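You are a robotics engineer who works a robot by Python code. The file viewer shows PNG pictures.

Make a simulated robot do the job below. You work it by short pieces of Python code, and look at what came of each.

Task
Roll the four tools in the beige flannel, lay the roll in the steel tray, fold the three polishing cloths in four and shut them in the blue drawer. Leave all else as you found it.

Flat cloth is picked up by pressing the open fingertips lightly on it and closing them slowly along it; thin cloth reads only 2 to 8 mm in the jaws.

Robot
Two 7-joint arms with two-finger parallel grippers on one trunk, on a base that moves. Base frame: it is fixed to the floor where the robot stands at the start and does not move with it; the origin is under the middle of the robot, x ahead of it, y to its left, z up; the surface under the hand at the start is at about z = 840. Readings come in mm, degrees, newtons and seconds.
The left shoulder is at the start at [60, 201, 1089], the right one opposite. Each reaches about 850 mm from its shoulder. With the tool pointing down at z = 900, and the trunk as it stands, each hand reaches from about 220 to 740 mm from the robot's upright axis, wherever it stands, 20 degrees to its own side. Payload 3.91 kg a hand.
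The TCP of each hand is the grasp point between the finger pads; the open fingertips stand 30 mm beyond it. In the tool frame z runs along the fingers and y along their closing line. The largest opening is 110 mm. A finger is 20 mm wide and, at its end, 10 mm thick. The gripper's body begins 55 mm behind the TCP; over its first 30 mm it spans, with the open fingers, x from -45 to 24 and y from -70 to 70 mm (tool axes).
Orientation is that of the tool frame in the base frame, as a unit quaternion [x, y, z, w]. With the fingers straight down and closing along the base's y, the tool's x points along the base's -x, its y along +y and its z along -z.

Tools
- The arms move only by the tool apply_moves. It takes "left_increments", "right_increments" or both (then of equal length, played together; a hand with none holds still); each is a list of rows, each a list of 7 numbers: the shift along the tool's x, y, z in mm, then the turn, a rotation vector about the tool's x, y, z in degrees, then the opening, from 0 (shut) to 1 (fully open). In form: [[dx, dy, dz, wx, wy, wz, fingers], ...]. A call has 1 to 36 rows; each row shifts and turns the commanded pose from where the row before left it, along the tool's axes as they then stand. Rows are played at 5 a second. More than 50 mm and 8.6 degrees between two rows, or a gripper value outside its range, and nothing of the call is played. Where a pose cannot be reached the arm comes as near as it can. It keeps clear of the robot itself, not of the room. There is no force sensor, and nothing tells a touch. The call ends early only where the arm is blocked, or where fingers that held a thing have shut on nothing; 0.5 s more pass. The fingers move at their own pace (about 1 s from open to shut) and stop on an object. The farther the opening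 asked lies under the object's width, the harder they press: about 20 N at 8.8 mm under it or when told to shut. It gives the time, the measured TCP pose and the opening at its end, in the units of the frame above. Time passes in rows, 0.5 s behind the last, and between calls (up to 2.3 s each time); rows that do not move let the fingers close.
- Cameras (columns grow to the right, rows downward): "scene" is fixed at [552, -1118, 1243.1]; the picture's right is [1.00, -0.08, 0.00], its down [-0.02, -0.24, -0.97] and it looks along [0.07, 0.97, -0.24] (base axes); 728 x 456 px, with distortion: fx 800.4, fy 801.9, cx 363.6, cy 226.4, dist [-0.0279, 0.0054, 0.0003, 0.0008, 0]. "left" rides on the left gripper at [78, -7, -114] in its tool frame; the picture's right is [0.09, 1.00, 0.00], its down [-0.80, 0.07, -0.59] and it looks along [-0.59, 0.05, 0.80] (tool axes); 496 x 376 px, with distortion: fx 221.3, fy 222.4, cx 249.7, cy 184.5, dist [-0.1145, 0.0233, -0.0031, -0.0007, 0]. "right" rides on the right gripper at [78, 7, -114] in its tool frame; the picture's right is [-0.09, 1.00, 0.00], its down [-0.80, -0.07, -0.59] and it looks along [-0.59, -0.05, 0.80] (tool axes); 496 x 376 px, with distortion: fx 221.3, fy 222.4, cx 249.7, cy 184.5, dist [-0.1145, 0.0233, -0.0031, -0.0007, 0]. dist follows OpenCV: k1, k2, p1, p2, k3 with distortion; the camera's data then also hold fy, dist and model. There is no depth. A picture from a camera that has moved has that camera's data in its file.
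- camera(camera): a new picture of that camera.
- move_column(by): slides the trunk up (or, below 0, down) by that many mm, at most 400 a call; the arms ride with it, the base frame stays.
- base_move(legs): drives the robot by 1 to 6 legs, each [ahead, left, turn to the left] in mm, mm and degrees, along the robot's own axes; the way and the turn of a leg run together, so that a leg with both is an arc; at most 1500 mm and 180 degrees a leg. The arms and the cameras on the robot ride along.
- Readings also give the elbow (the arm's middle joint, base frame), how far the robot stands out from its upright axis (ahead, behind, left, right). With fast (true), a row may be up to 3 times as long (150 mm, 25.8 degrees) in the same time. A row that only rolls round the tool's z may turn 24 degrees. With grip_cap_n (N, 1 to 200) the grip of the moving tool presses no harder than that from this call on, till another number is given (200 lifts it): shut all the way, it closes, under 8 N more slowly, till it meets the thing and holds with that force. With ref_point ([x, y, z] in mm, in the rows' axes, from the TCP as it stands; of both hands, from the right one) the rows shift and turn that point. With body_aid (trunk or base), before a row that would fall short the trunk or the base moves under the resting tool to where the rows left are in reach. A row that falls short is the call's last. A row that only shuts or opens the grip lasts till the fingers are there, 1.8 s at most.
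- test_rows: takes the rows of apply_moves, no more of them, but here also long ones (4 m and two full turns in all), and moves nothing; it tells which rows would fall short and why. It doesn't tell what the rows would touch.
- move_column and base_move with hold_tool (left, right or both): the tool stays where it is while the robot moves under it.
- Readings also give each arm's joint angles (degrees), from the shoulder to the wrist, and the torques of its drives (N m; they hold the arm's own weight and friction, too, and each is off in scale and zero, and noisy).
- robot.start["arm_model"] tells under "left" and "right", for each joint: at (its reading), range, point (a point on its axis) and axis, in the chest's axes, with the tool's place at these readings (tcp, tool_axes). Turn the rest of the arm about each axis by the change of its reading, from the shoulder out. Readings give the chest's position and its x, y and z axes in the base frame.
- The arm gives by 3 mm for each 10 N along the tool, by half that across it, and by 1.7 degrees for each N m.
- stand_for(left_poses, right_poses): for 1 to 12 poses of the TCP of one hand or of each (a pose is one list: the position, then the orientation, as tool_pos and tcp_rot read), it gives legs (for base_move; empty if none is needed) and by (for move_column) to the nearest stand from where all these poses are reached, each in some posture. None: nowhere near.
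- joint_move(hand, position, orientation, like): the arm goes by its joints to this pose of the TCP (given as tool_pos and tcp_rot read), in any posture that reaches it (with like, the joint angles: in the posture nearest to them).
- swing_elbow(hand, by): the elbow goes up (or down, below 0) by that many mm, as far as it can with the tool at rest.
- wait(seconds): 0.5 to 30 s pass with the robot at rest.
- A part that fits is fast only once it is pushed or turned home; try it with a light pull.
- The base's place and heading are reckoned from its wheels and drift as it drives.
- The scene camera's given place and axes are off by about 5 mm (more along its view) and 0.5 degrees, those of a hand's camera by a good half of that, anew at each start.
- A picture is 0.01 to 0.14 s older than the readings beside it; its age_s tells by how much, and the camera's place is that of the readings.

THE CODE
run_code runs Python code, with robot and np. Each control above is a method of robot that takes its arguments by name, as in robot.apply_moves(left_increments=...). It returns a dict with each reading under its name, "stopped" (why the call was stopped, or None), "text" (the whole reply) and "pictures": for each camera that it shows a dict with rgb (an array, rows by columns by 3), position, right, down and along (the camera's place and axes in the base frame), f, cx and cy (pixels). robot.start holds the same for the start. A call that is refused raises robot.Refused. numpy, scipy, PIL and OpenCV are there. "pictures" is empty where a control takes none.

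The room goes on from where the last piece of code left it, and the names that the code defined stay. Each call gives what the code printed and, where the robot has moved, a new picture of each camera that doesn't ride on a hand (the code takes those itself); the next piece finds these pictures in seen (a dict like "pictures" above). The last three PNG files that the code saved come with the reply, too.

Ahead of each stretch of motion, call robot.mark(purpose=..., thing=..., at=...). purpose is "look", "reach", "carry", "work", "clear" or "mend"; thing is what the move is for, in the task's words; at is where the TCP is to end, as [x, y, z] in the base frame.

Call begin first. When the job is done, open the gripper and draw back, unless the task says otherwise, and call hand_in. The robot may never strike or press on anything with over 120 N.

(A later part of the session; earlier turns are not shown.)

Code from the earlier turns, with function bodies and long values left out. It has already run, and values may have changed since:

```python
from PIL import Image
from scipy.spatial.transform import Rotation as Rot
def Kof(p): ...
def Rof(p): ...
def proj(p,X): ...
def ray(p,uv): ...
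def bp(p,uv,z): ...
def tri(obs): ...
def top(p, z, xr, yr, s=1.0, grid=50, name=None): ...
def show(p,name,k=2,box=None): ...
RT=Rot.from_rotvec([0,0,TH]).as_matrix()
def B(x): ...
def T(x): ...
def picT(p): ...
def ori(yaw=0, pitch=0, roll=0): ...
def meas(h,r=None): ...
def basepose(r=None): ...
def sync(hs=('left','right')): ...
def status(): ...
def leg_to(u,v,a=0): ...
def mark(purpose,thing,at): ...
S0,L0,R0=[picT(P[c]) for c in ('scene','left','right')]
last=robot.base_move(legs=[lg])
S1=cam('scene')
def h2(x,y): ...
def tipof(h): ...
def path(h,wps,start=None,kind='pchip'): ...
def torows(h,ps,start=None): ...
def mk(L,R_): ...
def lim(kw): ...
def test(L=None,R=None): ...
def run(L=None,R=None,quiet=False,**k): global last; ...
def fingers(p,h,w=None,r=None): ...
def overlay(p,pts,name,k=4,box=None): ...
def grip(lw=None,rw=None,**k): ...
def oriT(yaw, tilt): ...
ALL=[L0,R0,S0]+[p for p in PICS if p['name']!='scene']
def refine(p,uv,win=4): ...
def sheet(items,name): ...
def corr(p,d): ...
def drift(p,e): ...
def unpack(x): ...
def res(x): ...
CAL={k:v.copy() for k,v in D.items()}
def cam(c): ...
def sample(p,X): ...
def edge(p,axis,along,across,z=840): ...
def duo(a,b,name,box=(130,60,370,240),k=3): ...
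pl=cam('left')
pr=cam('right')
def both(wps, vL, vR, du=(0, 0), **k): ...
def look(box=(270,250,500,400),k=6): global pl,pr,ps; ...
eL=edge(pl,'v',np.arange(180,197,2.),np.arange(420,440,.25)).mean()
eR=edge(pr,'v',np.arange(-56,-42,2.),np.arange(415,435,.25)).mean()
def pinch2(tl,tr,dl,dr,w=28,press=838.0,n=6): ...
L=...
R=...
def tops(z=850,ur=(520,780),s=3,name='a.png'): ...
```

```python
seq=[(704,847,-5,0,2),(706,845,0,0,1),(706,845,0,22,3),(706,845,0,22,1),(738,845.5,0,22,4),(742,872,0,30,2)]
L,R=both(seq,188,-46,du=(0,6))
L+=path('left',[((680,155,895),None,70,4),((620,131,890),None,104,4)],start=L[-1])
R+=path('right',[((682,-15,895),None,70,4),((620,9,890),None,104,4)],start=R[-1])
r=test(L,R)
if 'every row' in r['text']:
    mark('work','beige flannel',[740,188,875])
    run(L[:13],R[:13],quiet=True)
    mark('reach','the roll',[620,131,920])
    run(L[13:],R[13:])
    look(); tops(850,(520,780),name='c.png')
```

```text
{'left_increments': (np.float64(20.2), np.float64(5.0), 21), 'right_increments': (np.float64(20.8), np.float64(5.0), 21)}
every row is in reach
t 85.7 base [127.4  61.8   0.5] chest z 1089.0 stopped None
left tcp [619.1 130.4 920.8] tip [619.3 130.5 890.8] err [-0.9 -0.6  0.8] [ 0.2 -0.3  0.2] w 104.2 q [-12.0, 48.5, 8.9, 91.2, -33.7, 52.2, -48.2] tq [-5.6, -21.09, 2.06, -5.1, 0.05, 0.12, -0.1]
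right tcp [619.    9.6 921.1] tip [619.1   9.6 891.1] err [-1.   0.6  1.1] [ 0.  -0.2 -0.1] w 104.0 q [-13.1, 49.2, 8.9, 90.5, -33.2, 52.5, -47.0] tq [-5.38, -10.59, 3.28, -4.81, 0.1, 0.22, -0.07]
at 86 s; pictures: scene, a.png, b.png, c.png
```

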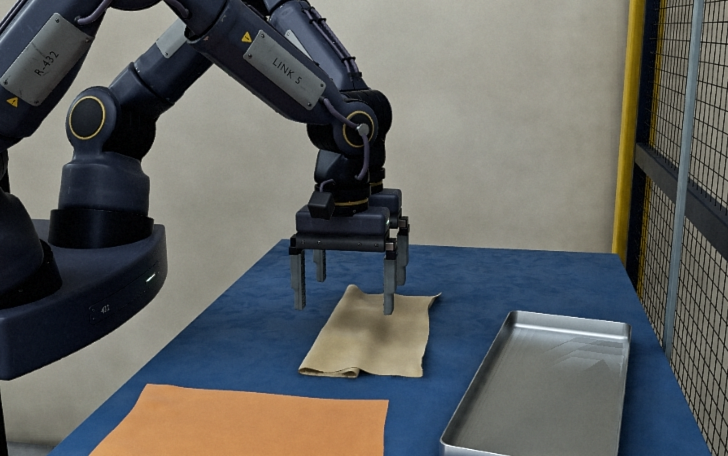

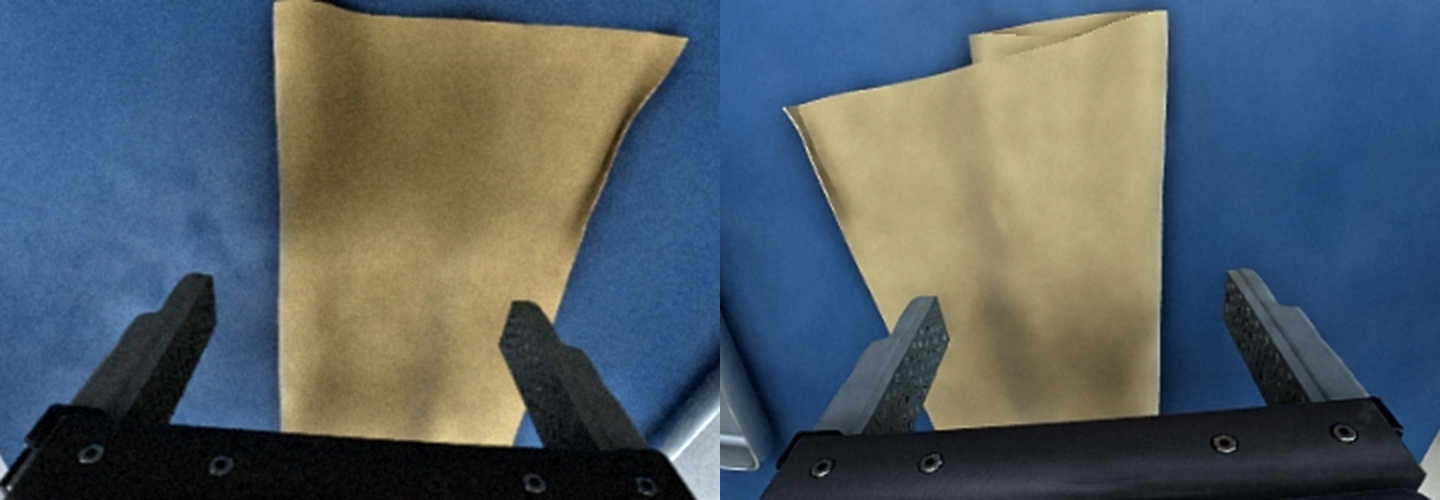

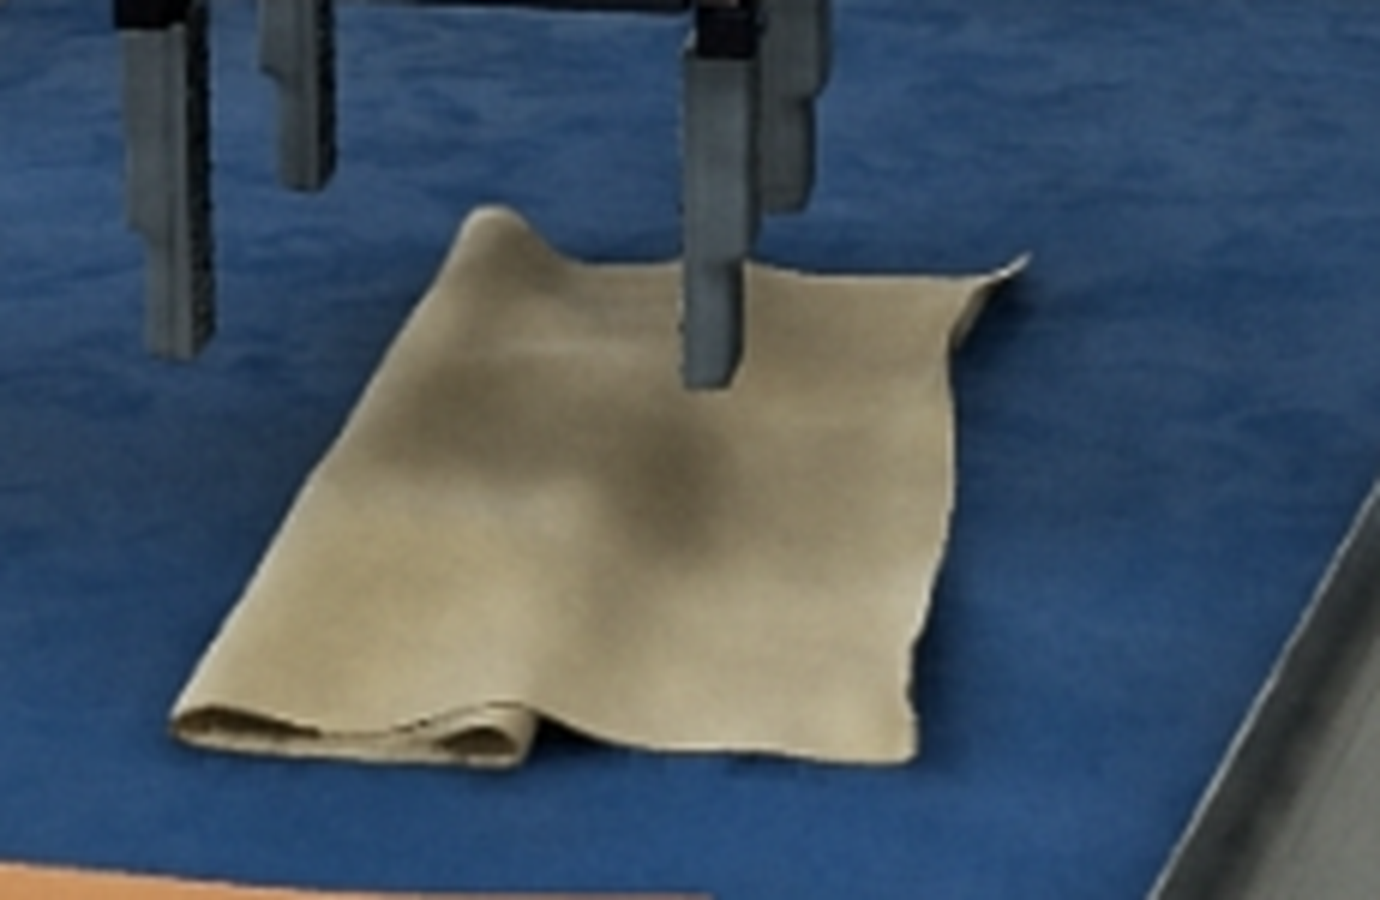

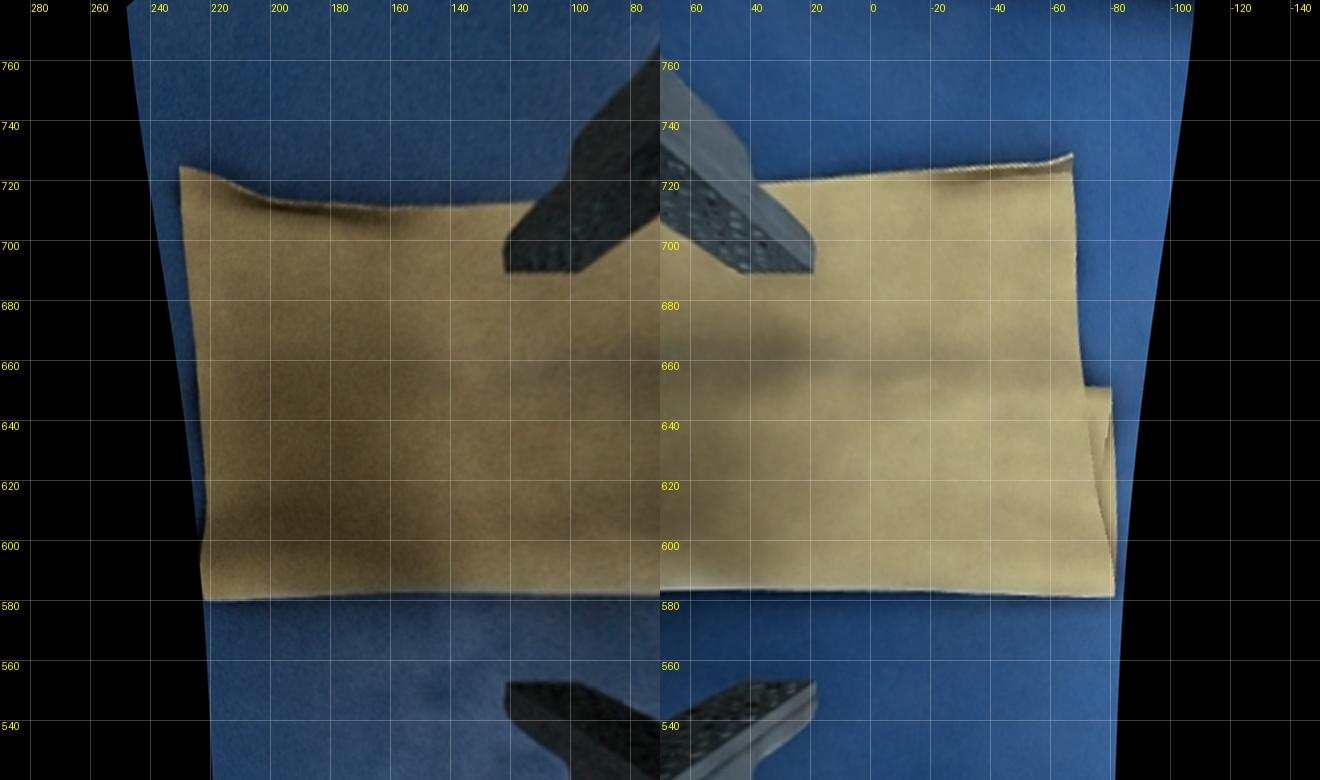

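```python
ps=cam('scene')
Lyel=corr(ALL[8],CAL['left']); Rfl=corr(ALL[15],CAL['right'])
for z in (865,):
    a=top(ps,z,(730,1030),(-300,200),2.6,grid=20,name='a.png')
    top(Lyel,z,(730,1030),(-300,200),2.6,grid=20,name='b.png')
    top(Rfl,z,(730,1030),(-300,200),2.6,grid=20,name='c.png')
```

```text
at 86 s; pictures: a.png, b.png, c.png
```

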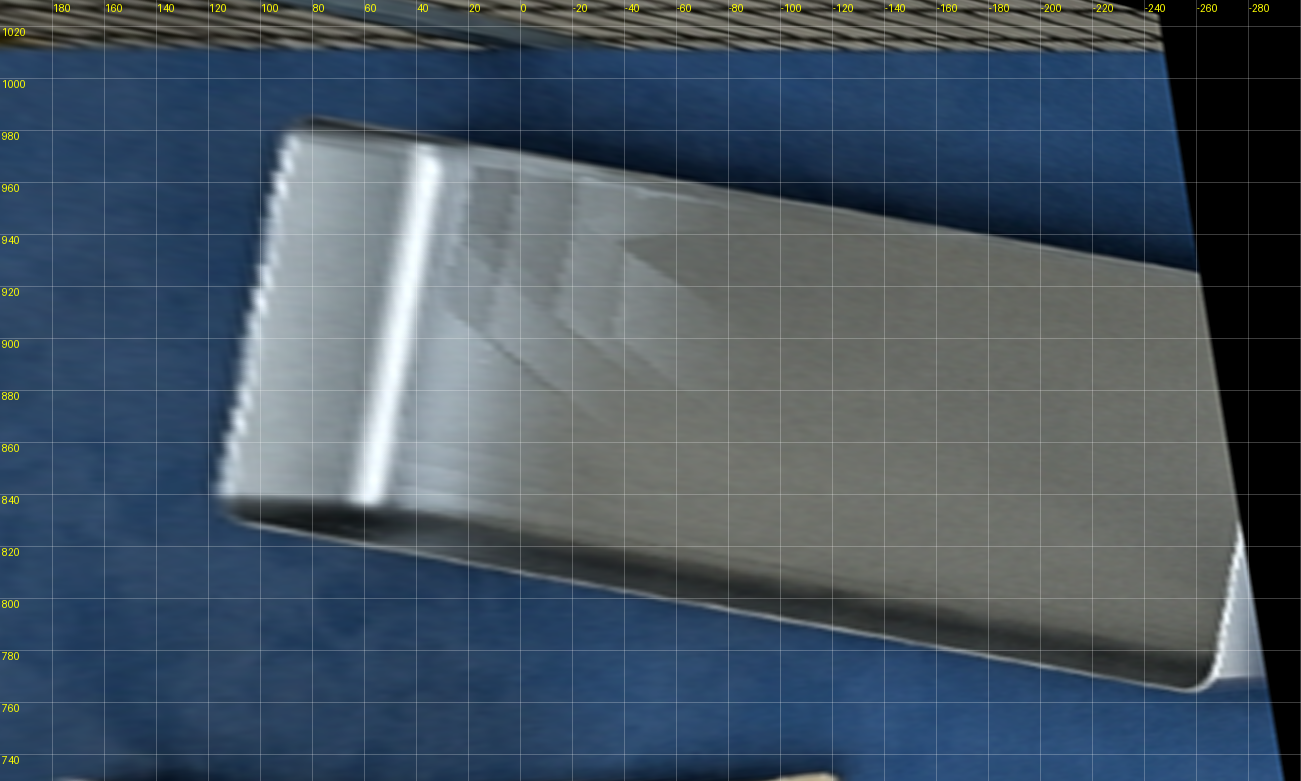

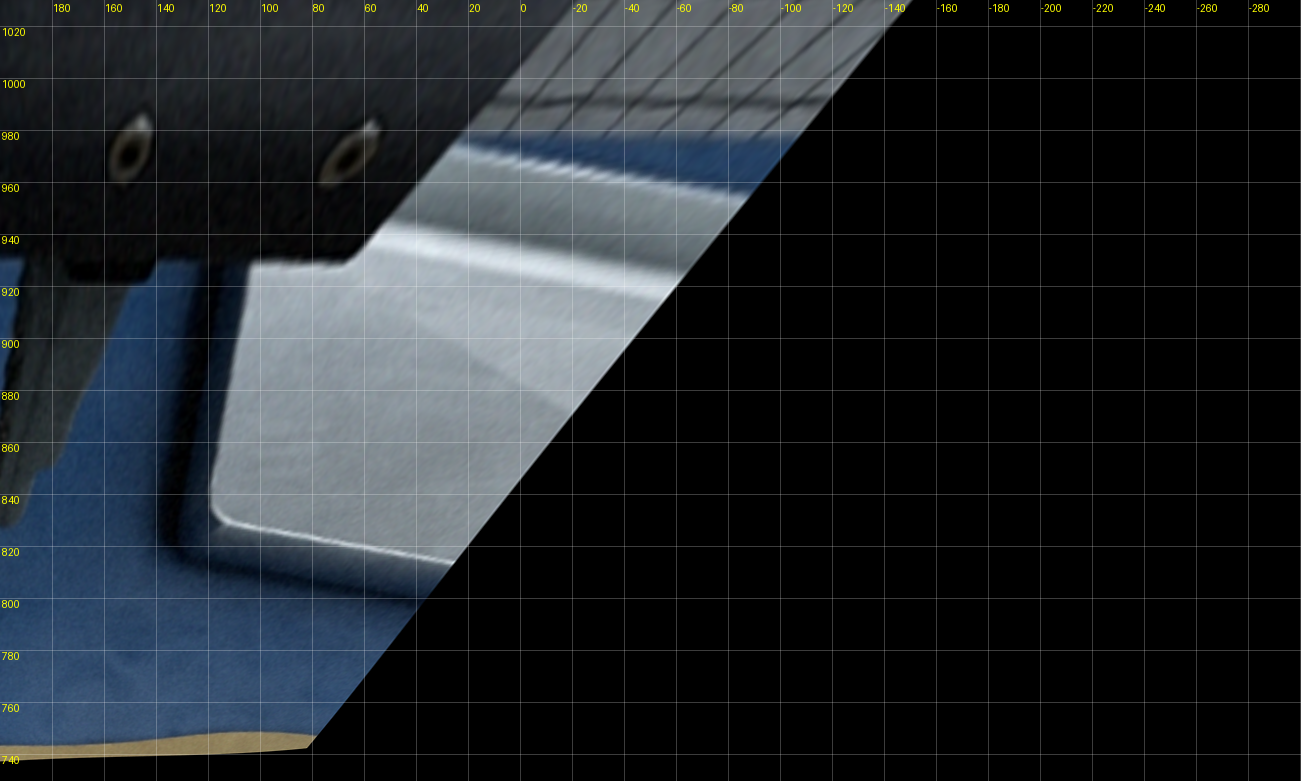

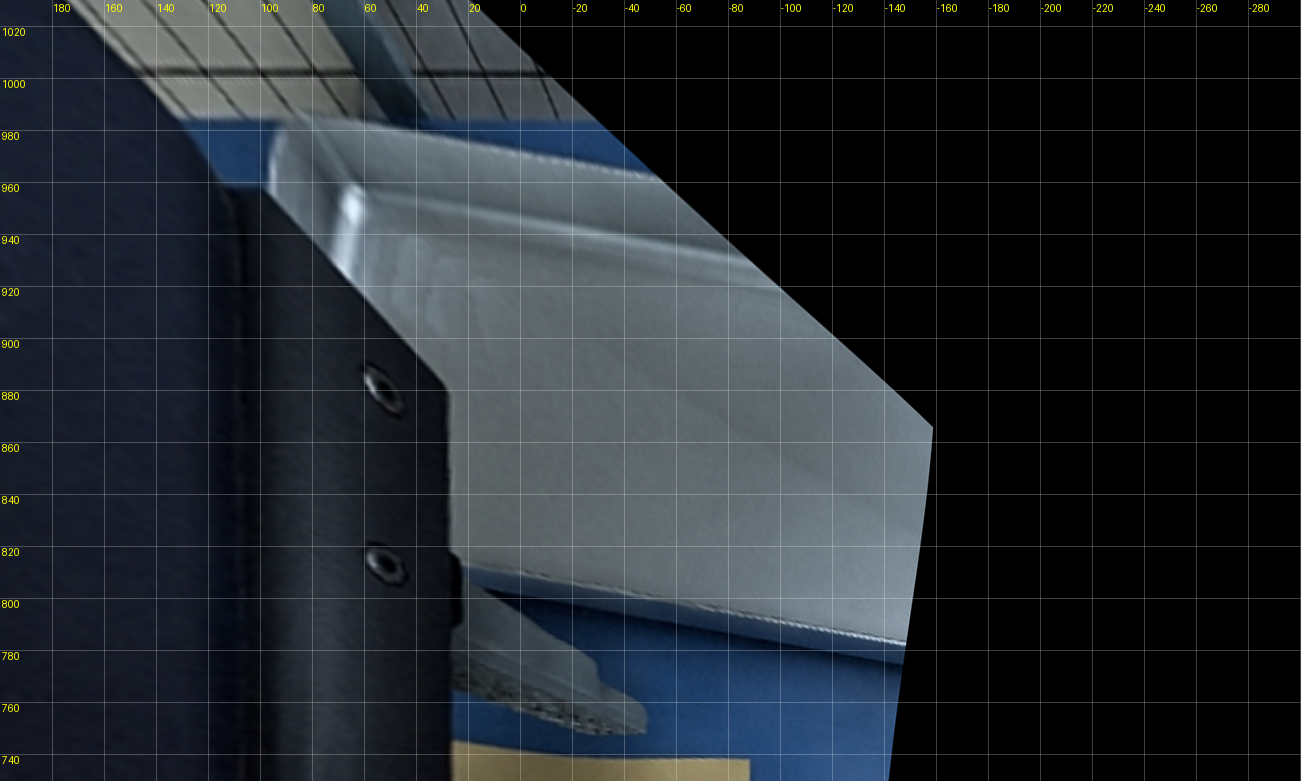

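```python
S1c=corr(S1,CAL['scene']); S0c=corr(S0,CAL['scene'])
show(S1c,'a.png',5,(0,180,230,456))
def onv(p,uv,v):
    d=ray(p,uv); t=(v-p['position'][1])/d[:,1]; return p['position']+d*t[:,None]
for v in (62,0,-60,-120): print(v,onv(S1c,[(150,279),(165,227),(167,275),(150,305),(100,335),(15,378)],v).round())
AM=robot.start['arm_model']
def fk(h,q,chest=None):
    m=AM[h]; pts=np.array(m['point']);ax=np.array(m['axis']); R=np.eye(3);t=np.zeros(3);J=[]
    for i in range(7):
        Q=Rot.from_rotvec(ax[i]/np.linalg.norm(ax[i])*np.radians(q[i]-m['at'][i])).as_matrix()
        J.append(R@pts[i]+t)
        t=t+R@(pts[i]-Q@pts[i]); R=R@Q
    return R@np.array(m['tcp'])+t, R@np.array(m['tool_axes']).T, np.array(J)
cp=T(last['chest position']); CA=RT.T@np.array(last['chest axes']).T
for h in ('left','right'):
    p_,R_,J=fk(h,last[h+'_joint angles']); print(cp+CA@p_,meas(h)[0], np.linalg.norm(J[3]-J[1]),np.linalg.norm(J[5]-J[3]))
def pose7(tip,R): return [*map(float,B(np.array(tip)-30*R[:,2])),*map(float,Rot.from_matrix(RT@R).as_quat())]
def oriY(yaw0,yaw,pitch): return Rot.from_rotvec([0,0,np.radians(yaw0)]).as_matrix()@ori(yaw,pitch)
for pt in (0,10,15,20):
    r=robot.stand_for(left_poses=[pose7((885.7,-27.3,848),oriY(-10,-90,pt))],right_poses=[pose7((864.9,-145.5,848),oriY(-10,90,pt))]); print(pt,r['text'])
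```

```text
62 [[329.  62. 900.]
 [357.  62. 976.]
 [355.  62. 907.]
 [327.  62. 861.]
 [245.  62. 810.]
 [ 98.  62. 730.]]
0 [[359.   0. 921.]
 [385.   0. 993.]
 [384.   0. 928.]
 [356.   0. 884.]
 [280.  -0. 837.]
 [142.   0. 762.]]
-60 [[ 388.  -60.  941.]
 [ 412.  -60. 1008.]
 [ 411.  -60.  948.]
 [ 385.  -60.  907.]
 [ 314.  -60.  862.]
 [ 185.  -60.  792.]]
-120 [[ 417. -120.  962.]
 [ 439. -120. 1024.]
 [ 438. -120.  968.]
 [ 414. -120.  930.]
 [ 348. -120.  888.]
 [ 227. -120.  823.]]
[617.4 130.3 921.9] [619.1 130.4 920.8] 338.02174430317774 311.96148798989094
[617.3   9.  922.1] [619.    9.6 921.1] 338.09159997880005 312.00850861121137
0 legs: [[225.0, -150.0, 0.0]]
by: -300.0
10 legs: [[225.0, -150.0, 0.0]]
by: -300.0
15 legs: [[225.0, -150.0, 0.0]]
by: -300.0
20 legs: [[225.0, -150.0, 0.0]]
by: -300.0
at 86 s; pictures: scene, a.png
```

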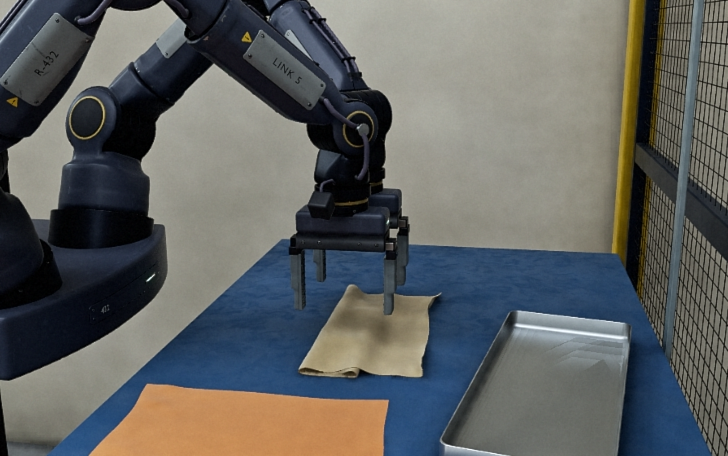

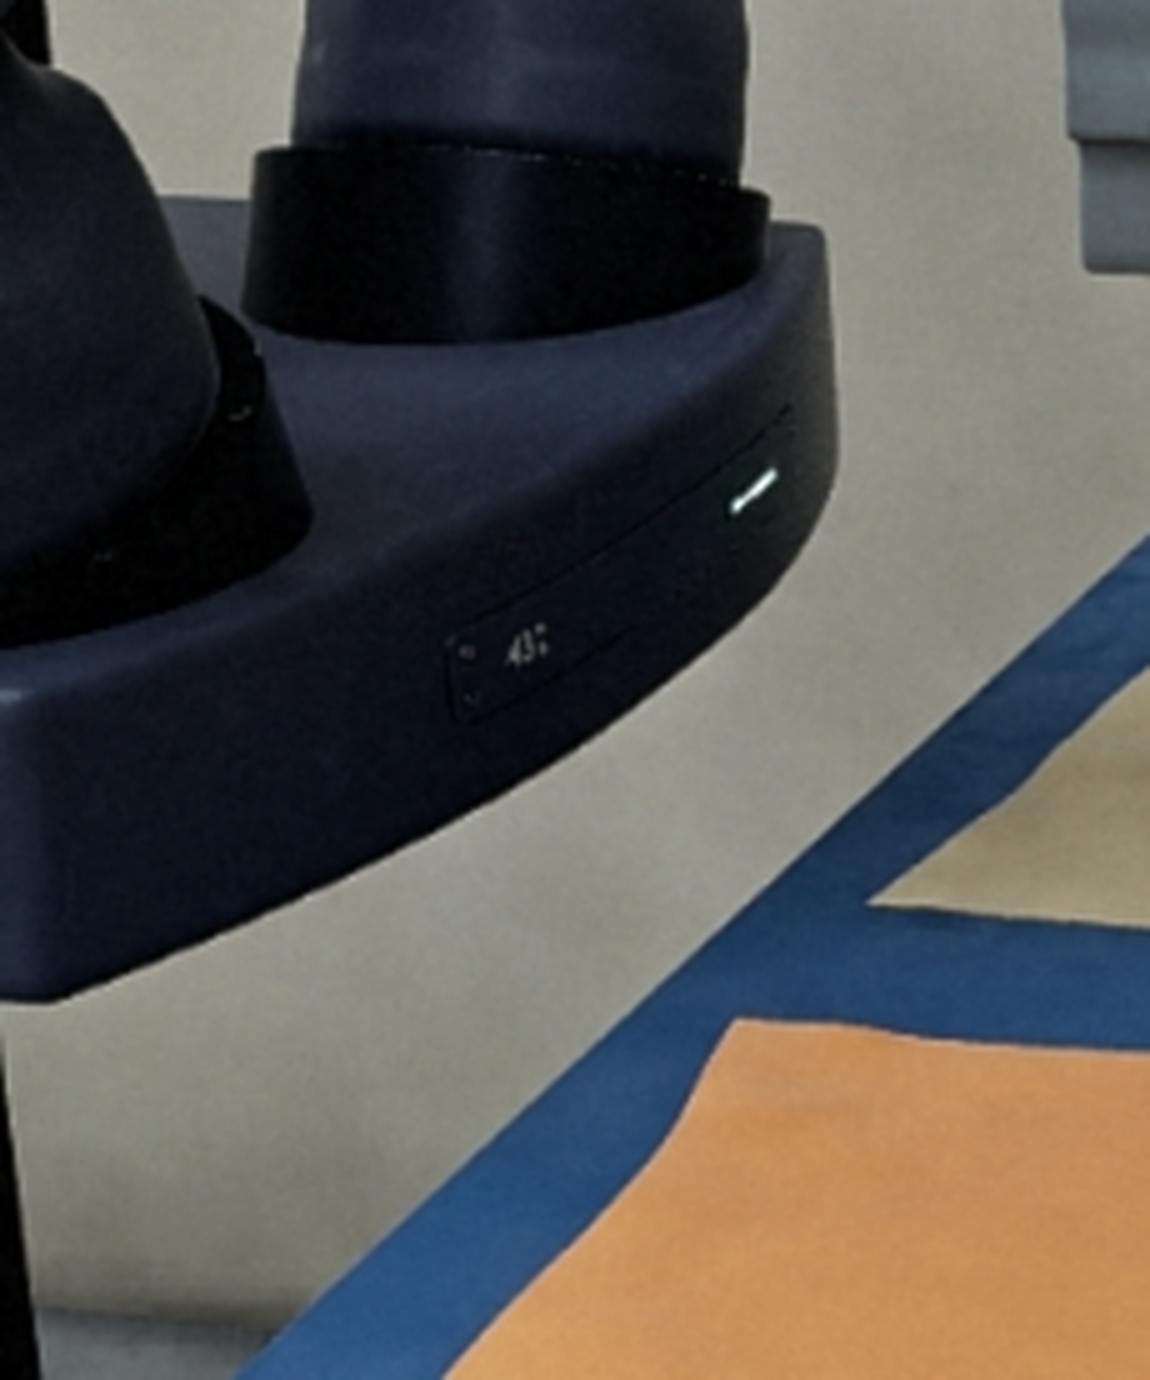

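```python
def tochest(p,r):
    c=T(r['chest position']); A=RT.T@np.array(r['chest axes']).T
    q=dict(p); q['position']=A.T@(p['position']-c)
    for k in ('right','down','along'): q[k]=A.T@p[k]
    return q
a=tochest(S0c,robot.start); b=tochest(S1c,last)
print(tri([(a,(55,277.5)),(b,(150.3,277.8))]),tri([(a,(21.7,308.7)),(b,(105.2,308.7))]))
# lower edge of the trunk: rays in the chest frame at several x
for uv in [(12,379.5),(60,360),(100,339),(130,320),(152,300),(165,281)]:
    d=ray(b,uv)[0]; print(uv,[ (b['position']+d*(x-b['position'][0])/d[0]).round() for x in (110,130,150,170)])
# column front edge
d=ray(b,(5,430))[0]; print([(b['position']+d*(y-b['position'][1])/d[1]).round() for y in (-100,-50,50,100)])
```

```text
(array([ 175.7,   59.8, -208. ]), [array([-0. , -0.1]), array([0. , 0.1])]) (array([ 167.8,  -67.4, -211.9]), [array([0., 0.]), array([-0., -0.])])
(12, 379.5) [array([ 110., -202., -259.]), array([ 130., -230., -244.]), array([ 150., -258., -230.]), array([ 170., -286., -215.])]
(60, 360) [array([ 110.,  -94., -279.]), array([ 130., -126., -264.]), array([ 150., -158., -249.]), array([ 170., -190., -233.])]
(100, 339) [array([ 110.,   16., -292.]), array([ 130.,  -20., -277.]), array([ 150.,  -56., -261.]), array([ 170.,  -92., -245.])]
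(130, 320) [array([ 110.,  114., -299.]), array([ 130.,   75., -283.]), array([ 150.,   36., -267.]), array([ 170.,   -4., -251.])]
(152, 300) [array([ 110.,  199., -294.]), array([ 130.,  157., -279.]), array([ 150.,  115., -263.]), array([ 170.,   72., -247.])]
(165, 281) [array([ 110.,  256., -279.]), array([ 130.,  212., -264.]), array([ 150.,  168., -248.]), array([ 170.,  123., -233.])]
[array([  18., -100., -389.]), array([ -19.,  -50., -419.]), array([ -92.,   50., -478.]), array([-128.,  100., -508.])]
at 86 s; pictures: none, as the robot has not moved
```

```python
L=path('left',[((619.2,131,868),None,84,3),((619.2,131,850),None,81,2),((619.2,131,842.3),None,81,2)])
R=path('right',[((619.2,12,868),None,84,3),((619.2,12,850),None,81,2),((619.2,12,842.0),None,81,2)])
mark('reach','the roll',[619,131,872])
run(L,R)
look()
```

```text
t 87.4 base [127.4  61.8   0.5] chest z 1089.0 stopped None
left tcp [619.  131.4 872.9] tip [619.  131.5 842.9] err [-0.2  0.4  0.6] [0.2 0.  0.2] w 81.2 q [-11.2, 53.9, 6.9, 91.4, -35.8, 46.5, -46.9] tq [-6.22, -22.96, 1.96, -3.9, -0.01, -0.01, -0.11]
right tcp [617.8  12.3 873.3] tip [617.8  12.3 843.3] err [-1.4  0.3  1.3] [ 0.   0.  -0.1] w 81.0 q [-12.8, 54.7, 7.0, 90.8, -35.3, 46.6, -45.3] tq [-5.97, -11.54, 2.87, -3.59, -0.07, 0.09, -0.01]
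at 88 s; pictures: scene, a.png, b.png
```

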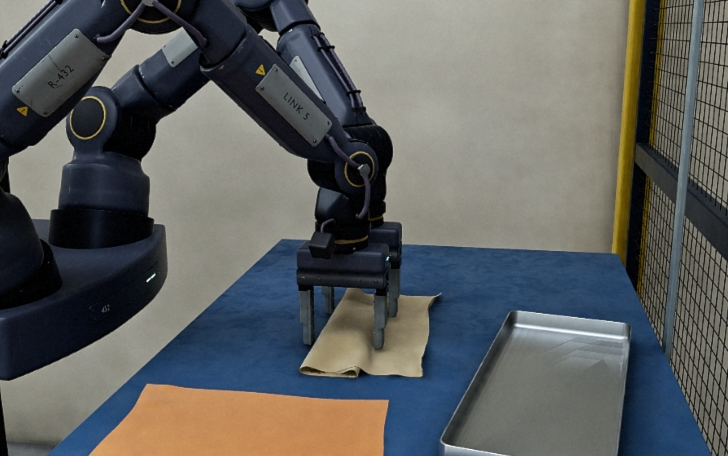

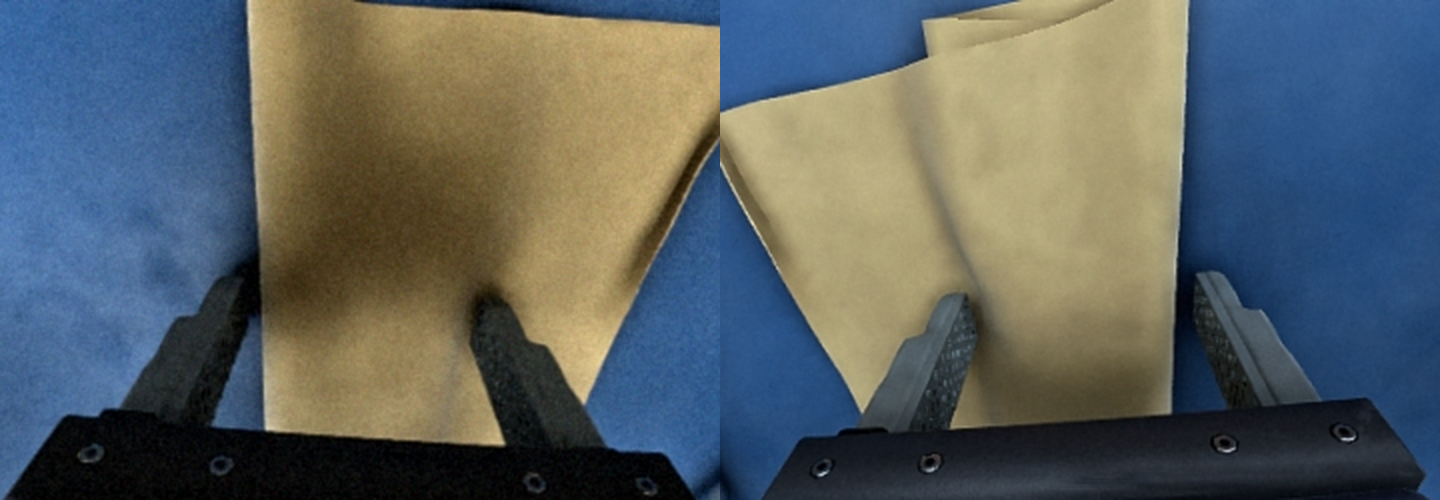

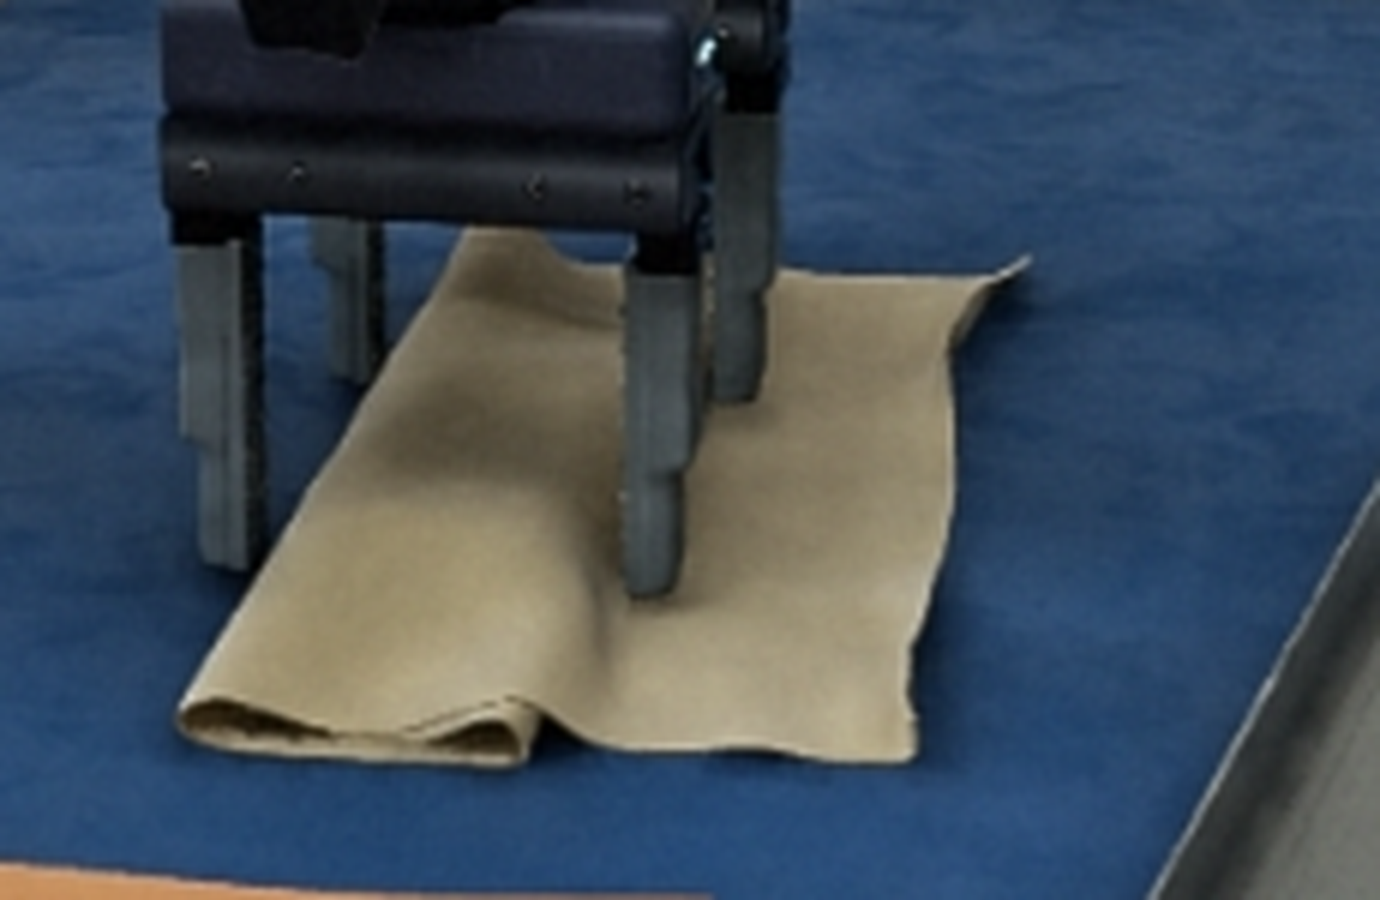

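```python
L=path('left',[(None,None,46,7),(None,None,46,2)],kind='lin');R=path('right',[(None,None,46,7),(None,None,46,2)],kind='lin')
run(L,R,grip_cap_n=12)
look()
```

```text
t 100.3 base [127.4  61.8   0.5] chest z 1089.0 stopped None
left tcp [619.3 130.8 872.8] tip [619.3 130.9 842.8] err [ 0.1 -0.2  0.5] [0.2 0.  0.1] w 45.8 q [-11.2, 54.0, 6.9, 91.3, -35.8, 46.6, -47.0] tq [-6.35, -22.67, 1.89, -4.35, -0.04, 0.01, -0.1]
right tcp [618.   12.5 872.8] tip [617.9  12.5 842.8] err [-1.2  0.5  0.8] [ 0.1  0.1 -0.1] w 45.8 q [-12.7, 54.8, 7.0, 90.7, -35.2, 46.6, -45.4] tq [-5.94, -11.46, 3.02, -3.6, 0.01, 0.22, -0.04]
at 100 s; pictures: scene, a.png, b.png
```

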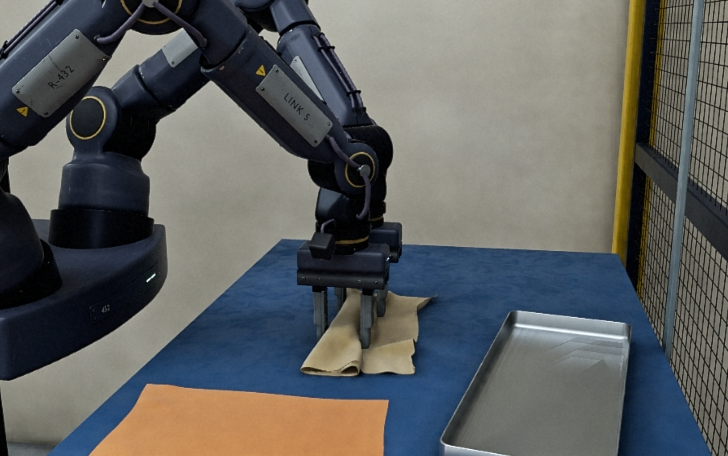

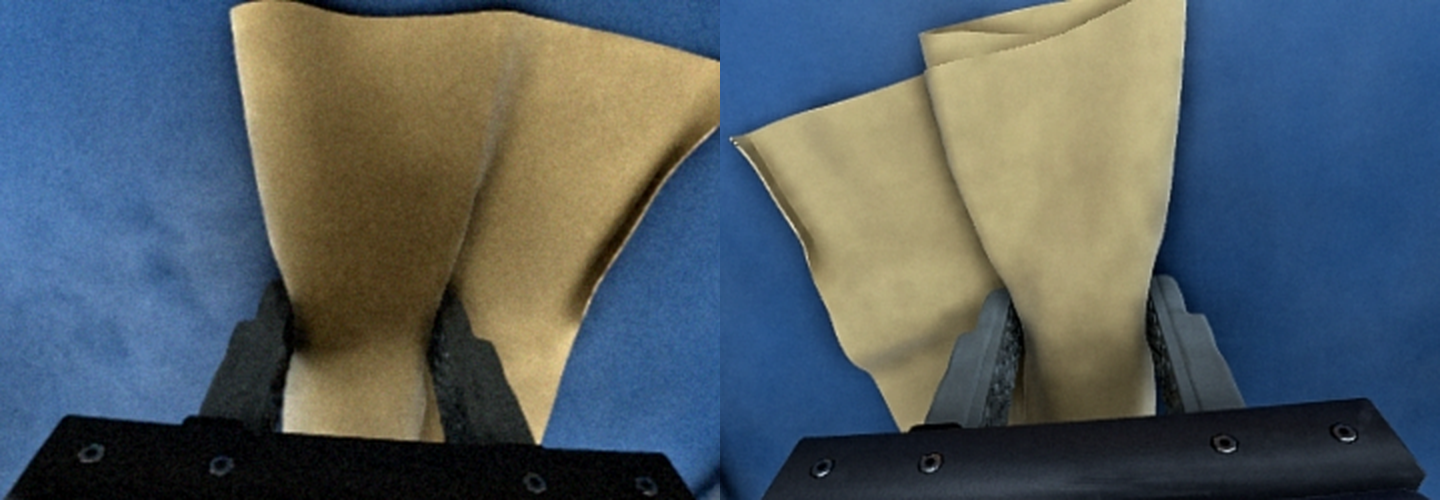

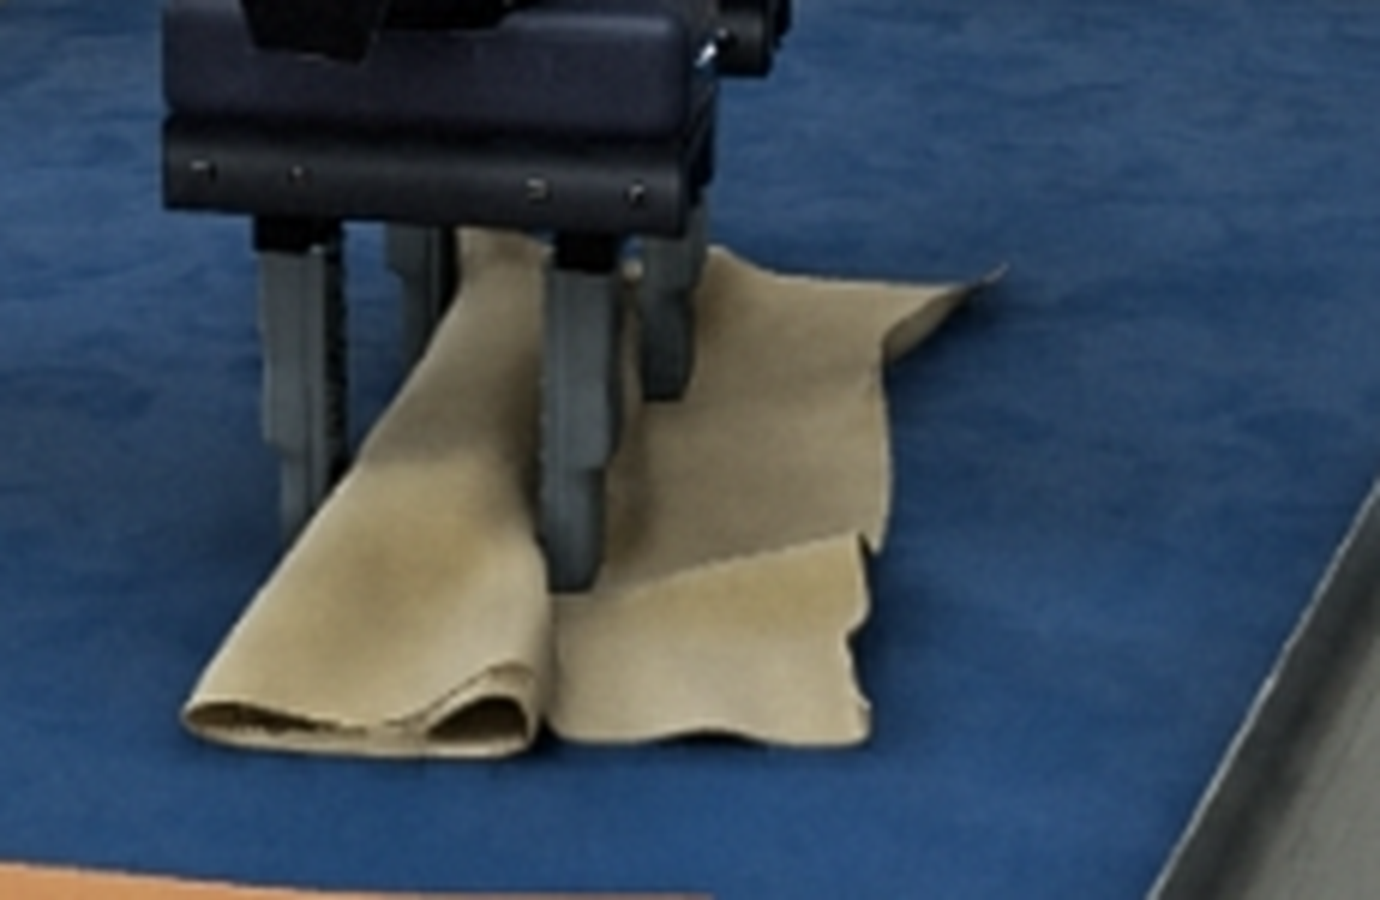

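```python
L=path('left',[(None,None,20,6),(None,None,20,2)],kind='lin');R=path('right',[(None,None,20,6),(None,None,20,2)],kind='lin')
run(L,R,grip_cap_n=12)
look()
```

```text
t 104.5 base [127.4  61.8   0.5] chest z 1089.0 stopped None
left tcp [618.5 130.2 873.3] tip [618.6 130.2 843.3] err [-0.7 -0.8  1. ] [ 0.  -0.2  0.1] w 24.5 q [-11.3, 53.8, 6.9, 91.6, -35.9, 46.2, -46.9] tq [-5.21, -21.21, 1.38, -3.96, -0.11, 0.19, -0.09]
right tcp [619.1  13.  874.5] tip [619.2  13.3 844.5] err [-0.1  1.   2.5] [ 0.5 -0.3 -0.1] w 23.8 q [-12.5, 54.6, 7.2, 90.7, -35.2, 46.4, -45.5] tq [-4.25, -9.84, 2.38, -2.44, 0.01, 0.84, -0.18]
at 106 s; pictures: scene, a.png, b.png
```

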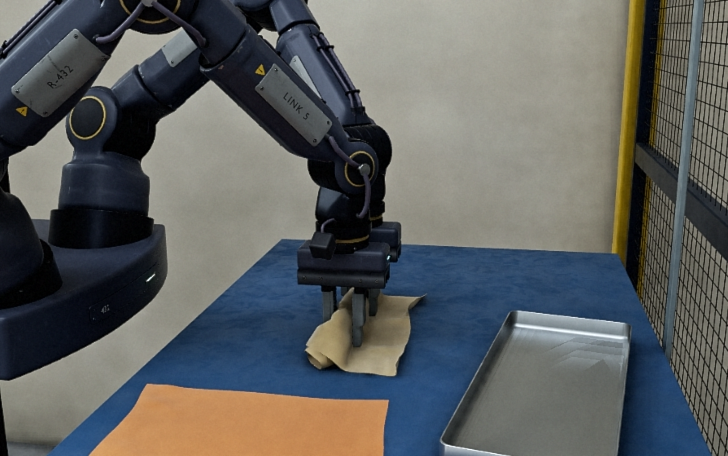

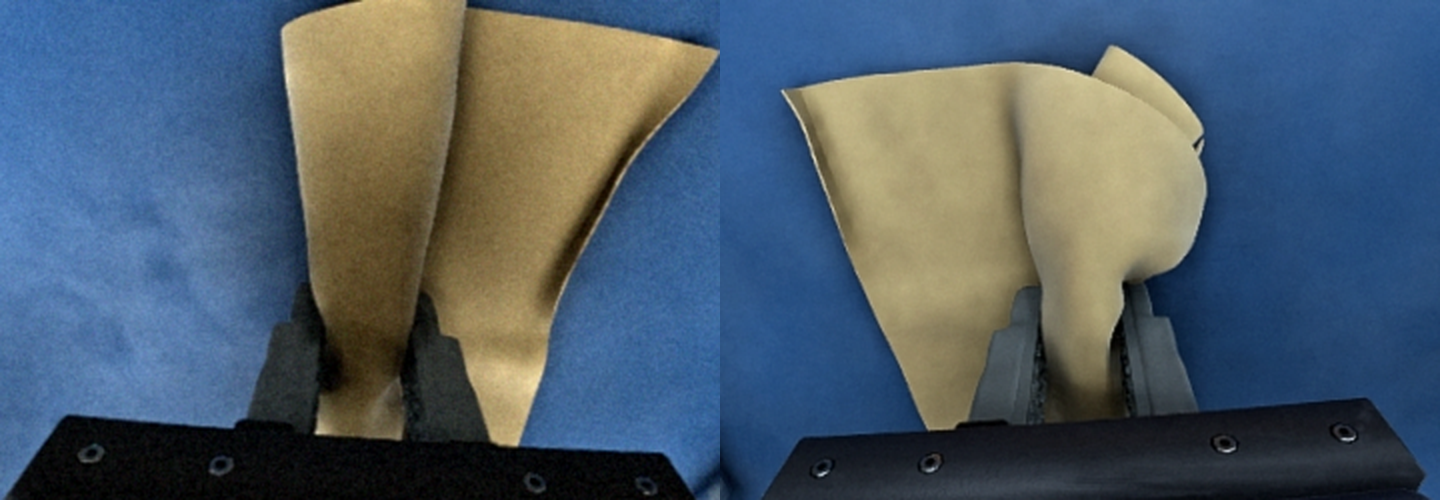

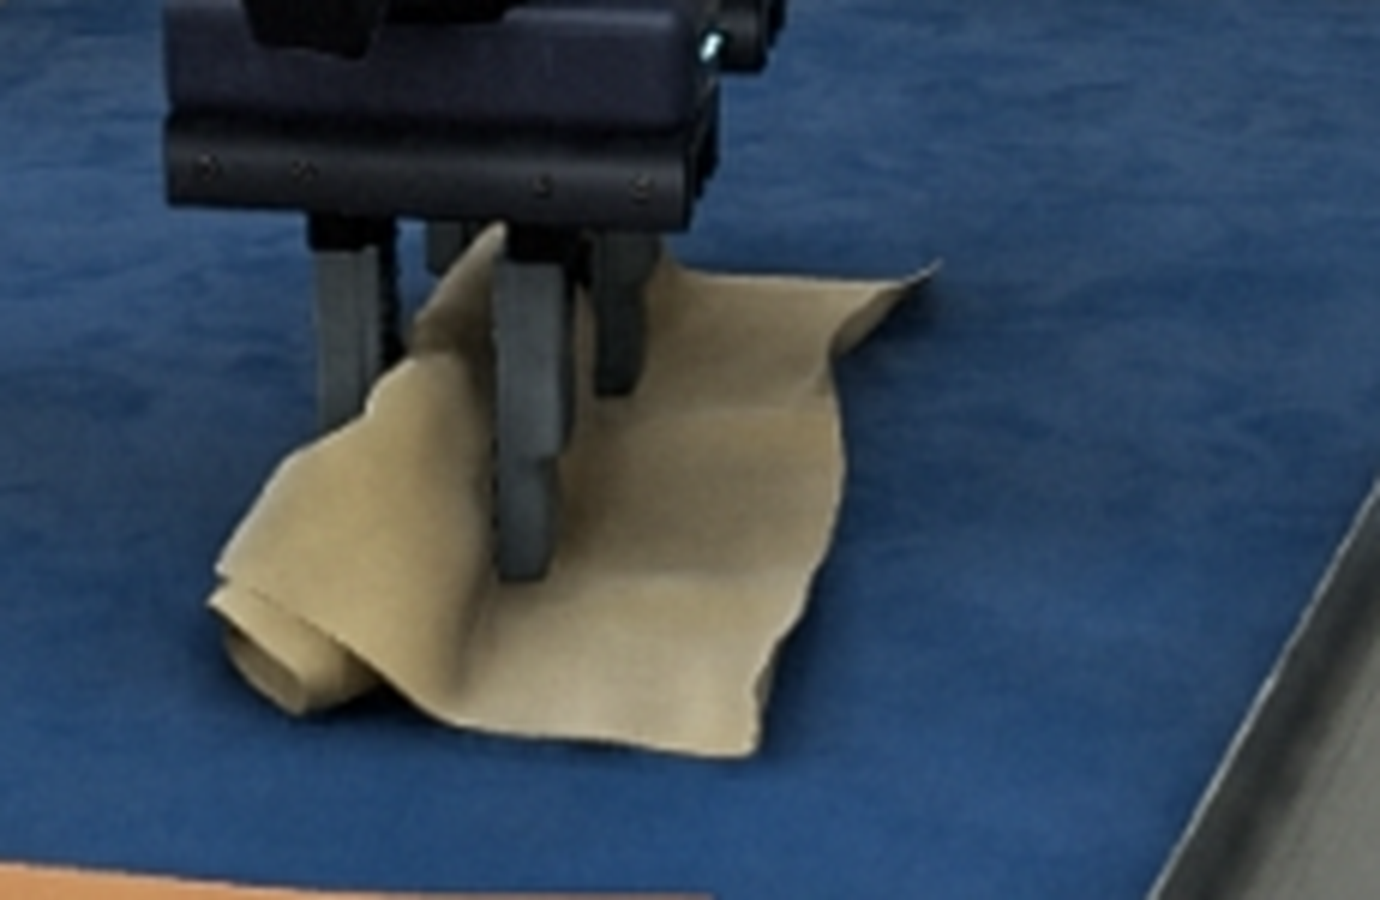

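```python
L=path('left',[(None,None,12,1),((622,131,862),None,12,3),((660,131,932),None,12,6)])
R=path('right',[(None,None,12,1),((622,12,862),None,12,3),((660,12,932),None,12,6)])
mark('carry','the roll',[660,131,962])
run(L,R,grip_cap_n=15)
look((270,180,500,400),5)
```

```text
t 109.1 base [127.4  61.8   0.5] chest z 1088.9 stopped None
left tcp [658.9 131.  962.2] tip [658.9 131.  932.2] err [-1.1 -0.   0.2] [ 0.1 -0.1 -0.1] w 18.8 q [-11.5, 49.1, 10.7, 80.0, -31.1, 62.0, -53.9] tq [-6.31, -24.92, 2.08, -7.15, -0.19, -0.49, 0.03]
right tcp [659.7  11.7 963.1] tip [659.7  11.7 933.1] err [-0.3 -0.3  1.1] [ 0.   0.  -0.3] w 18.2 q [-13.0, 50.1, 10.6, 78.9, -30.7, 62.6, -52.1] tq [-7.12, -12.26, 3.77, -4.16, 0.28, 0.51, -0.17]
at 110 s; pictures: scene, a.png, b.png
```

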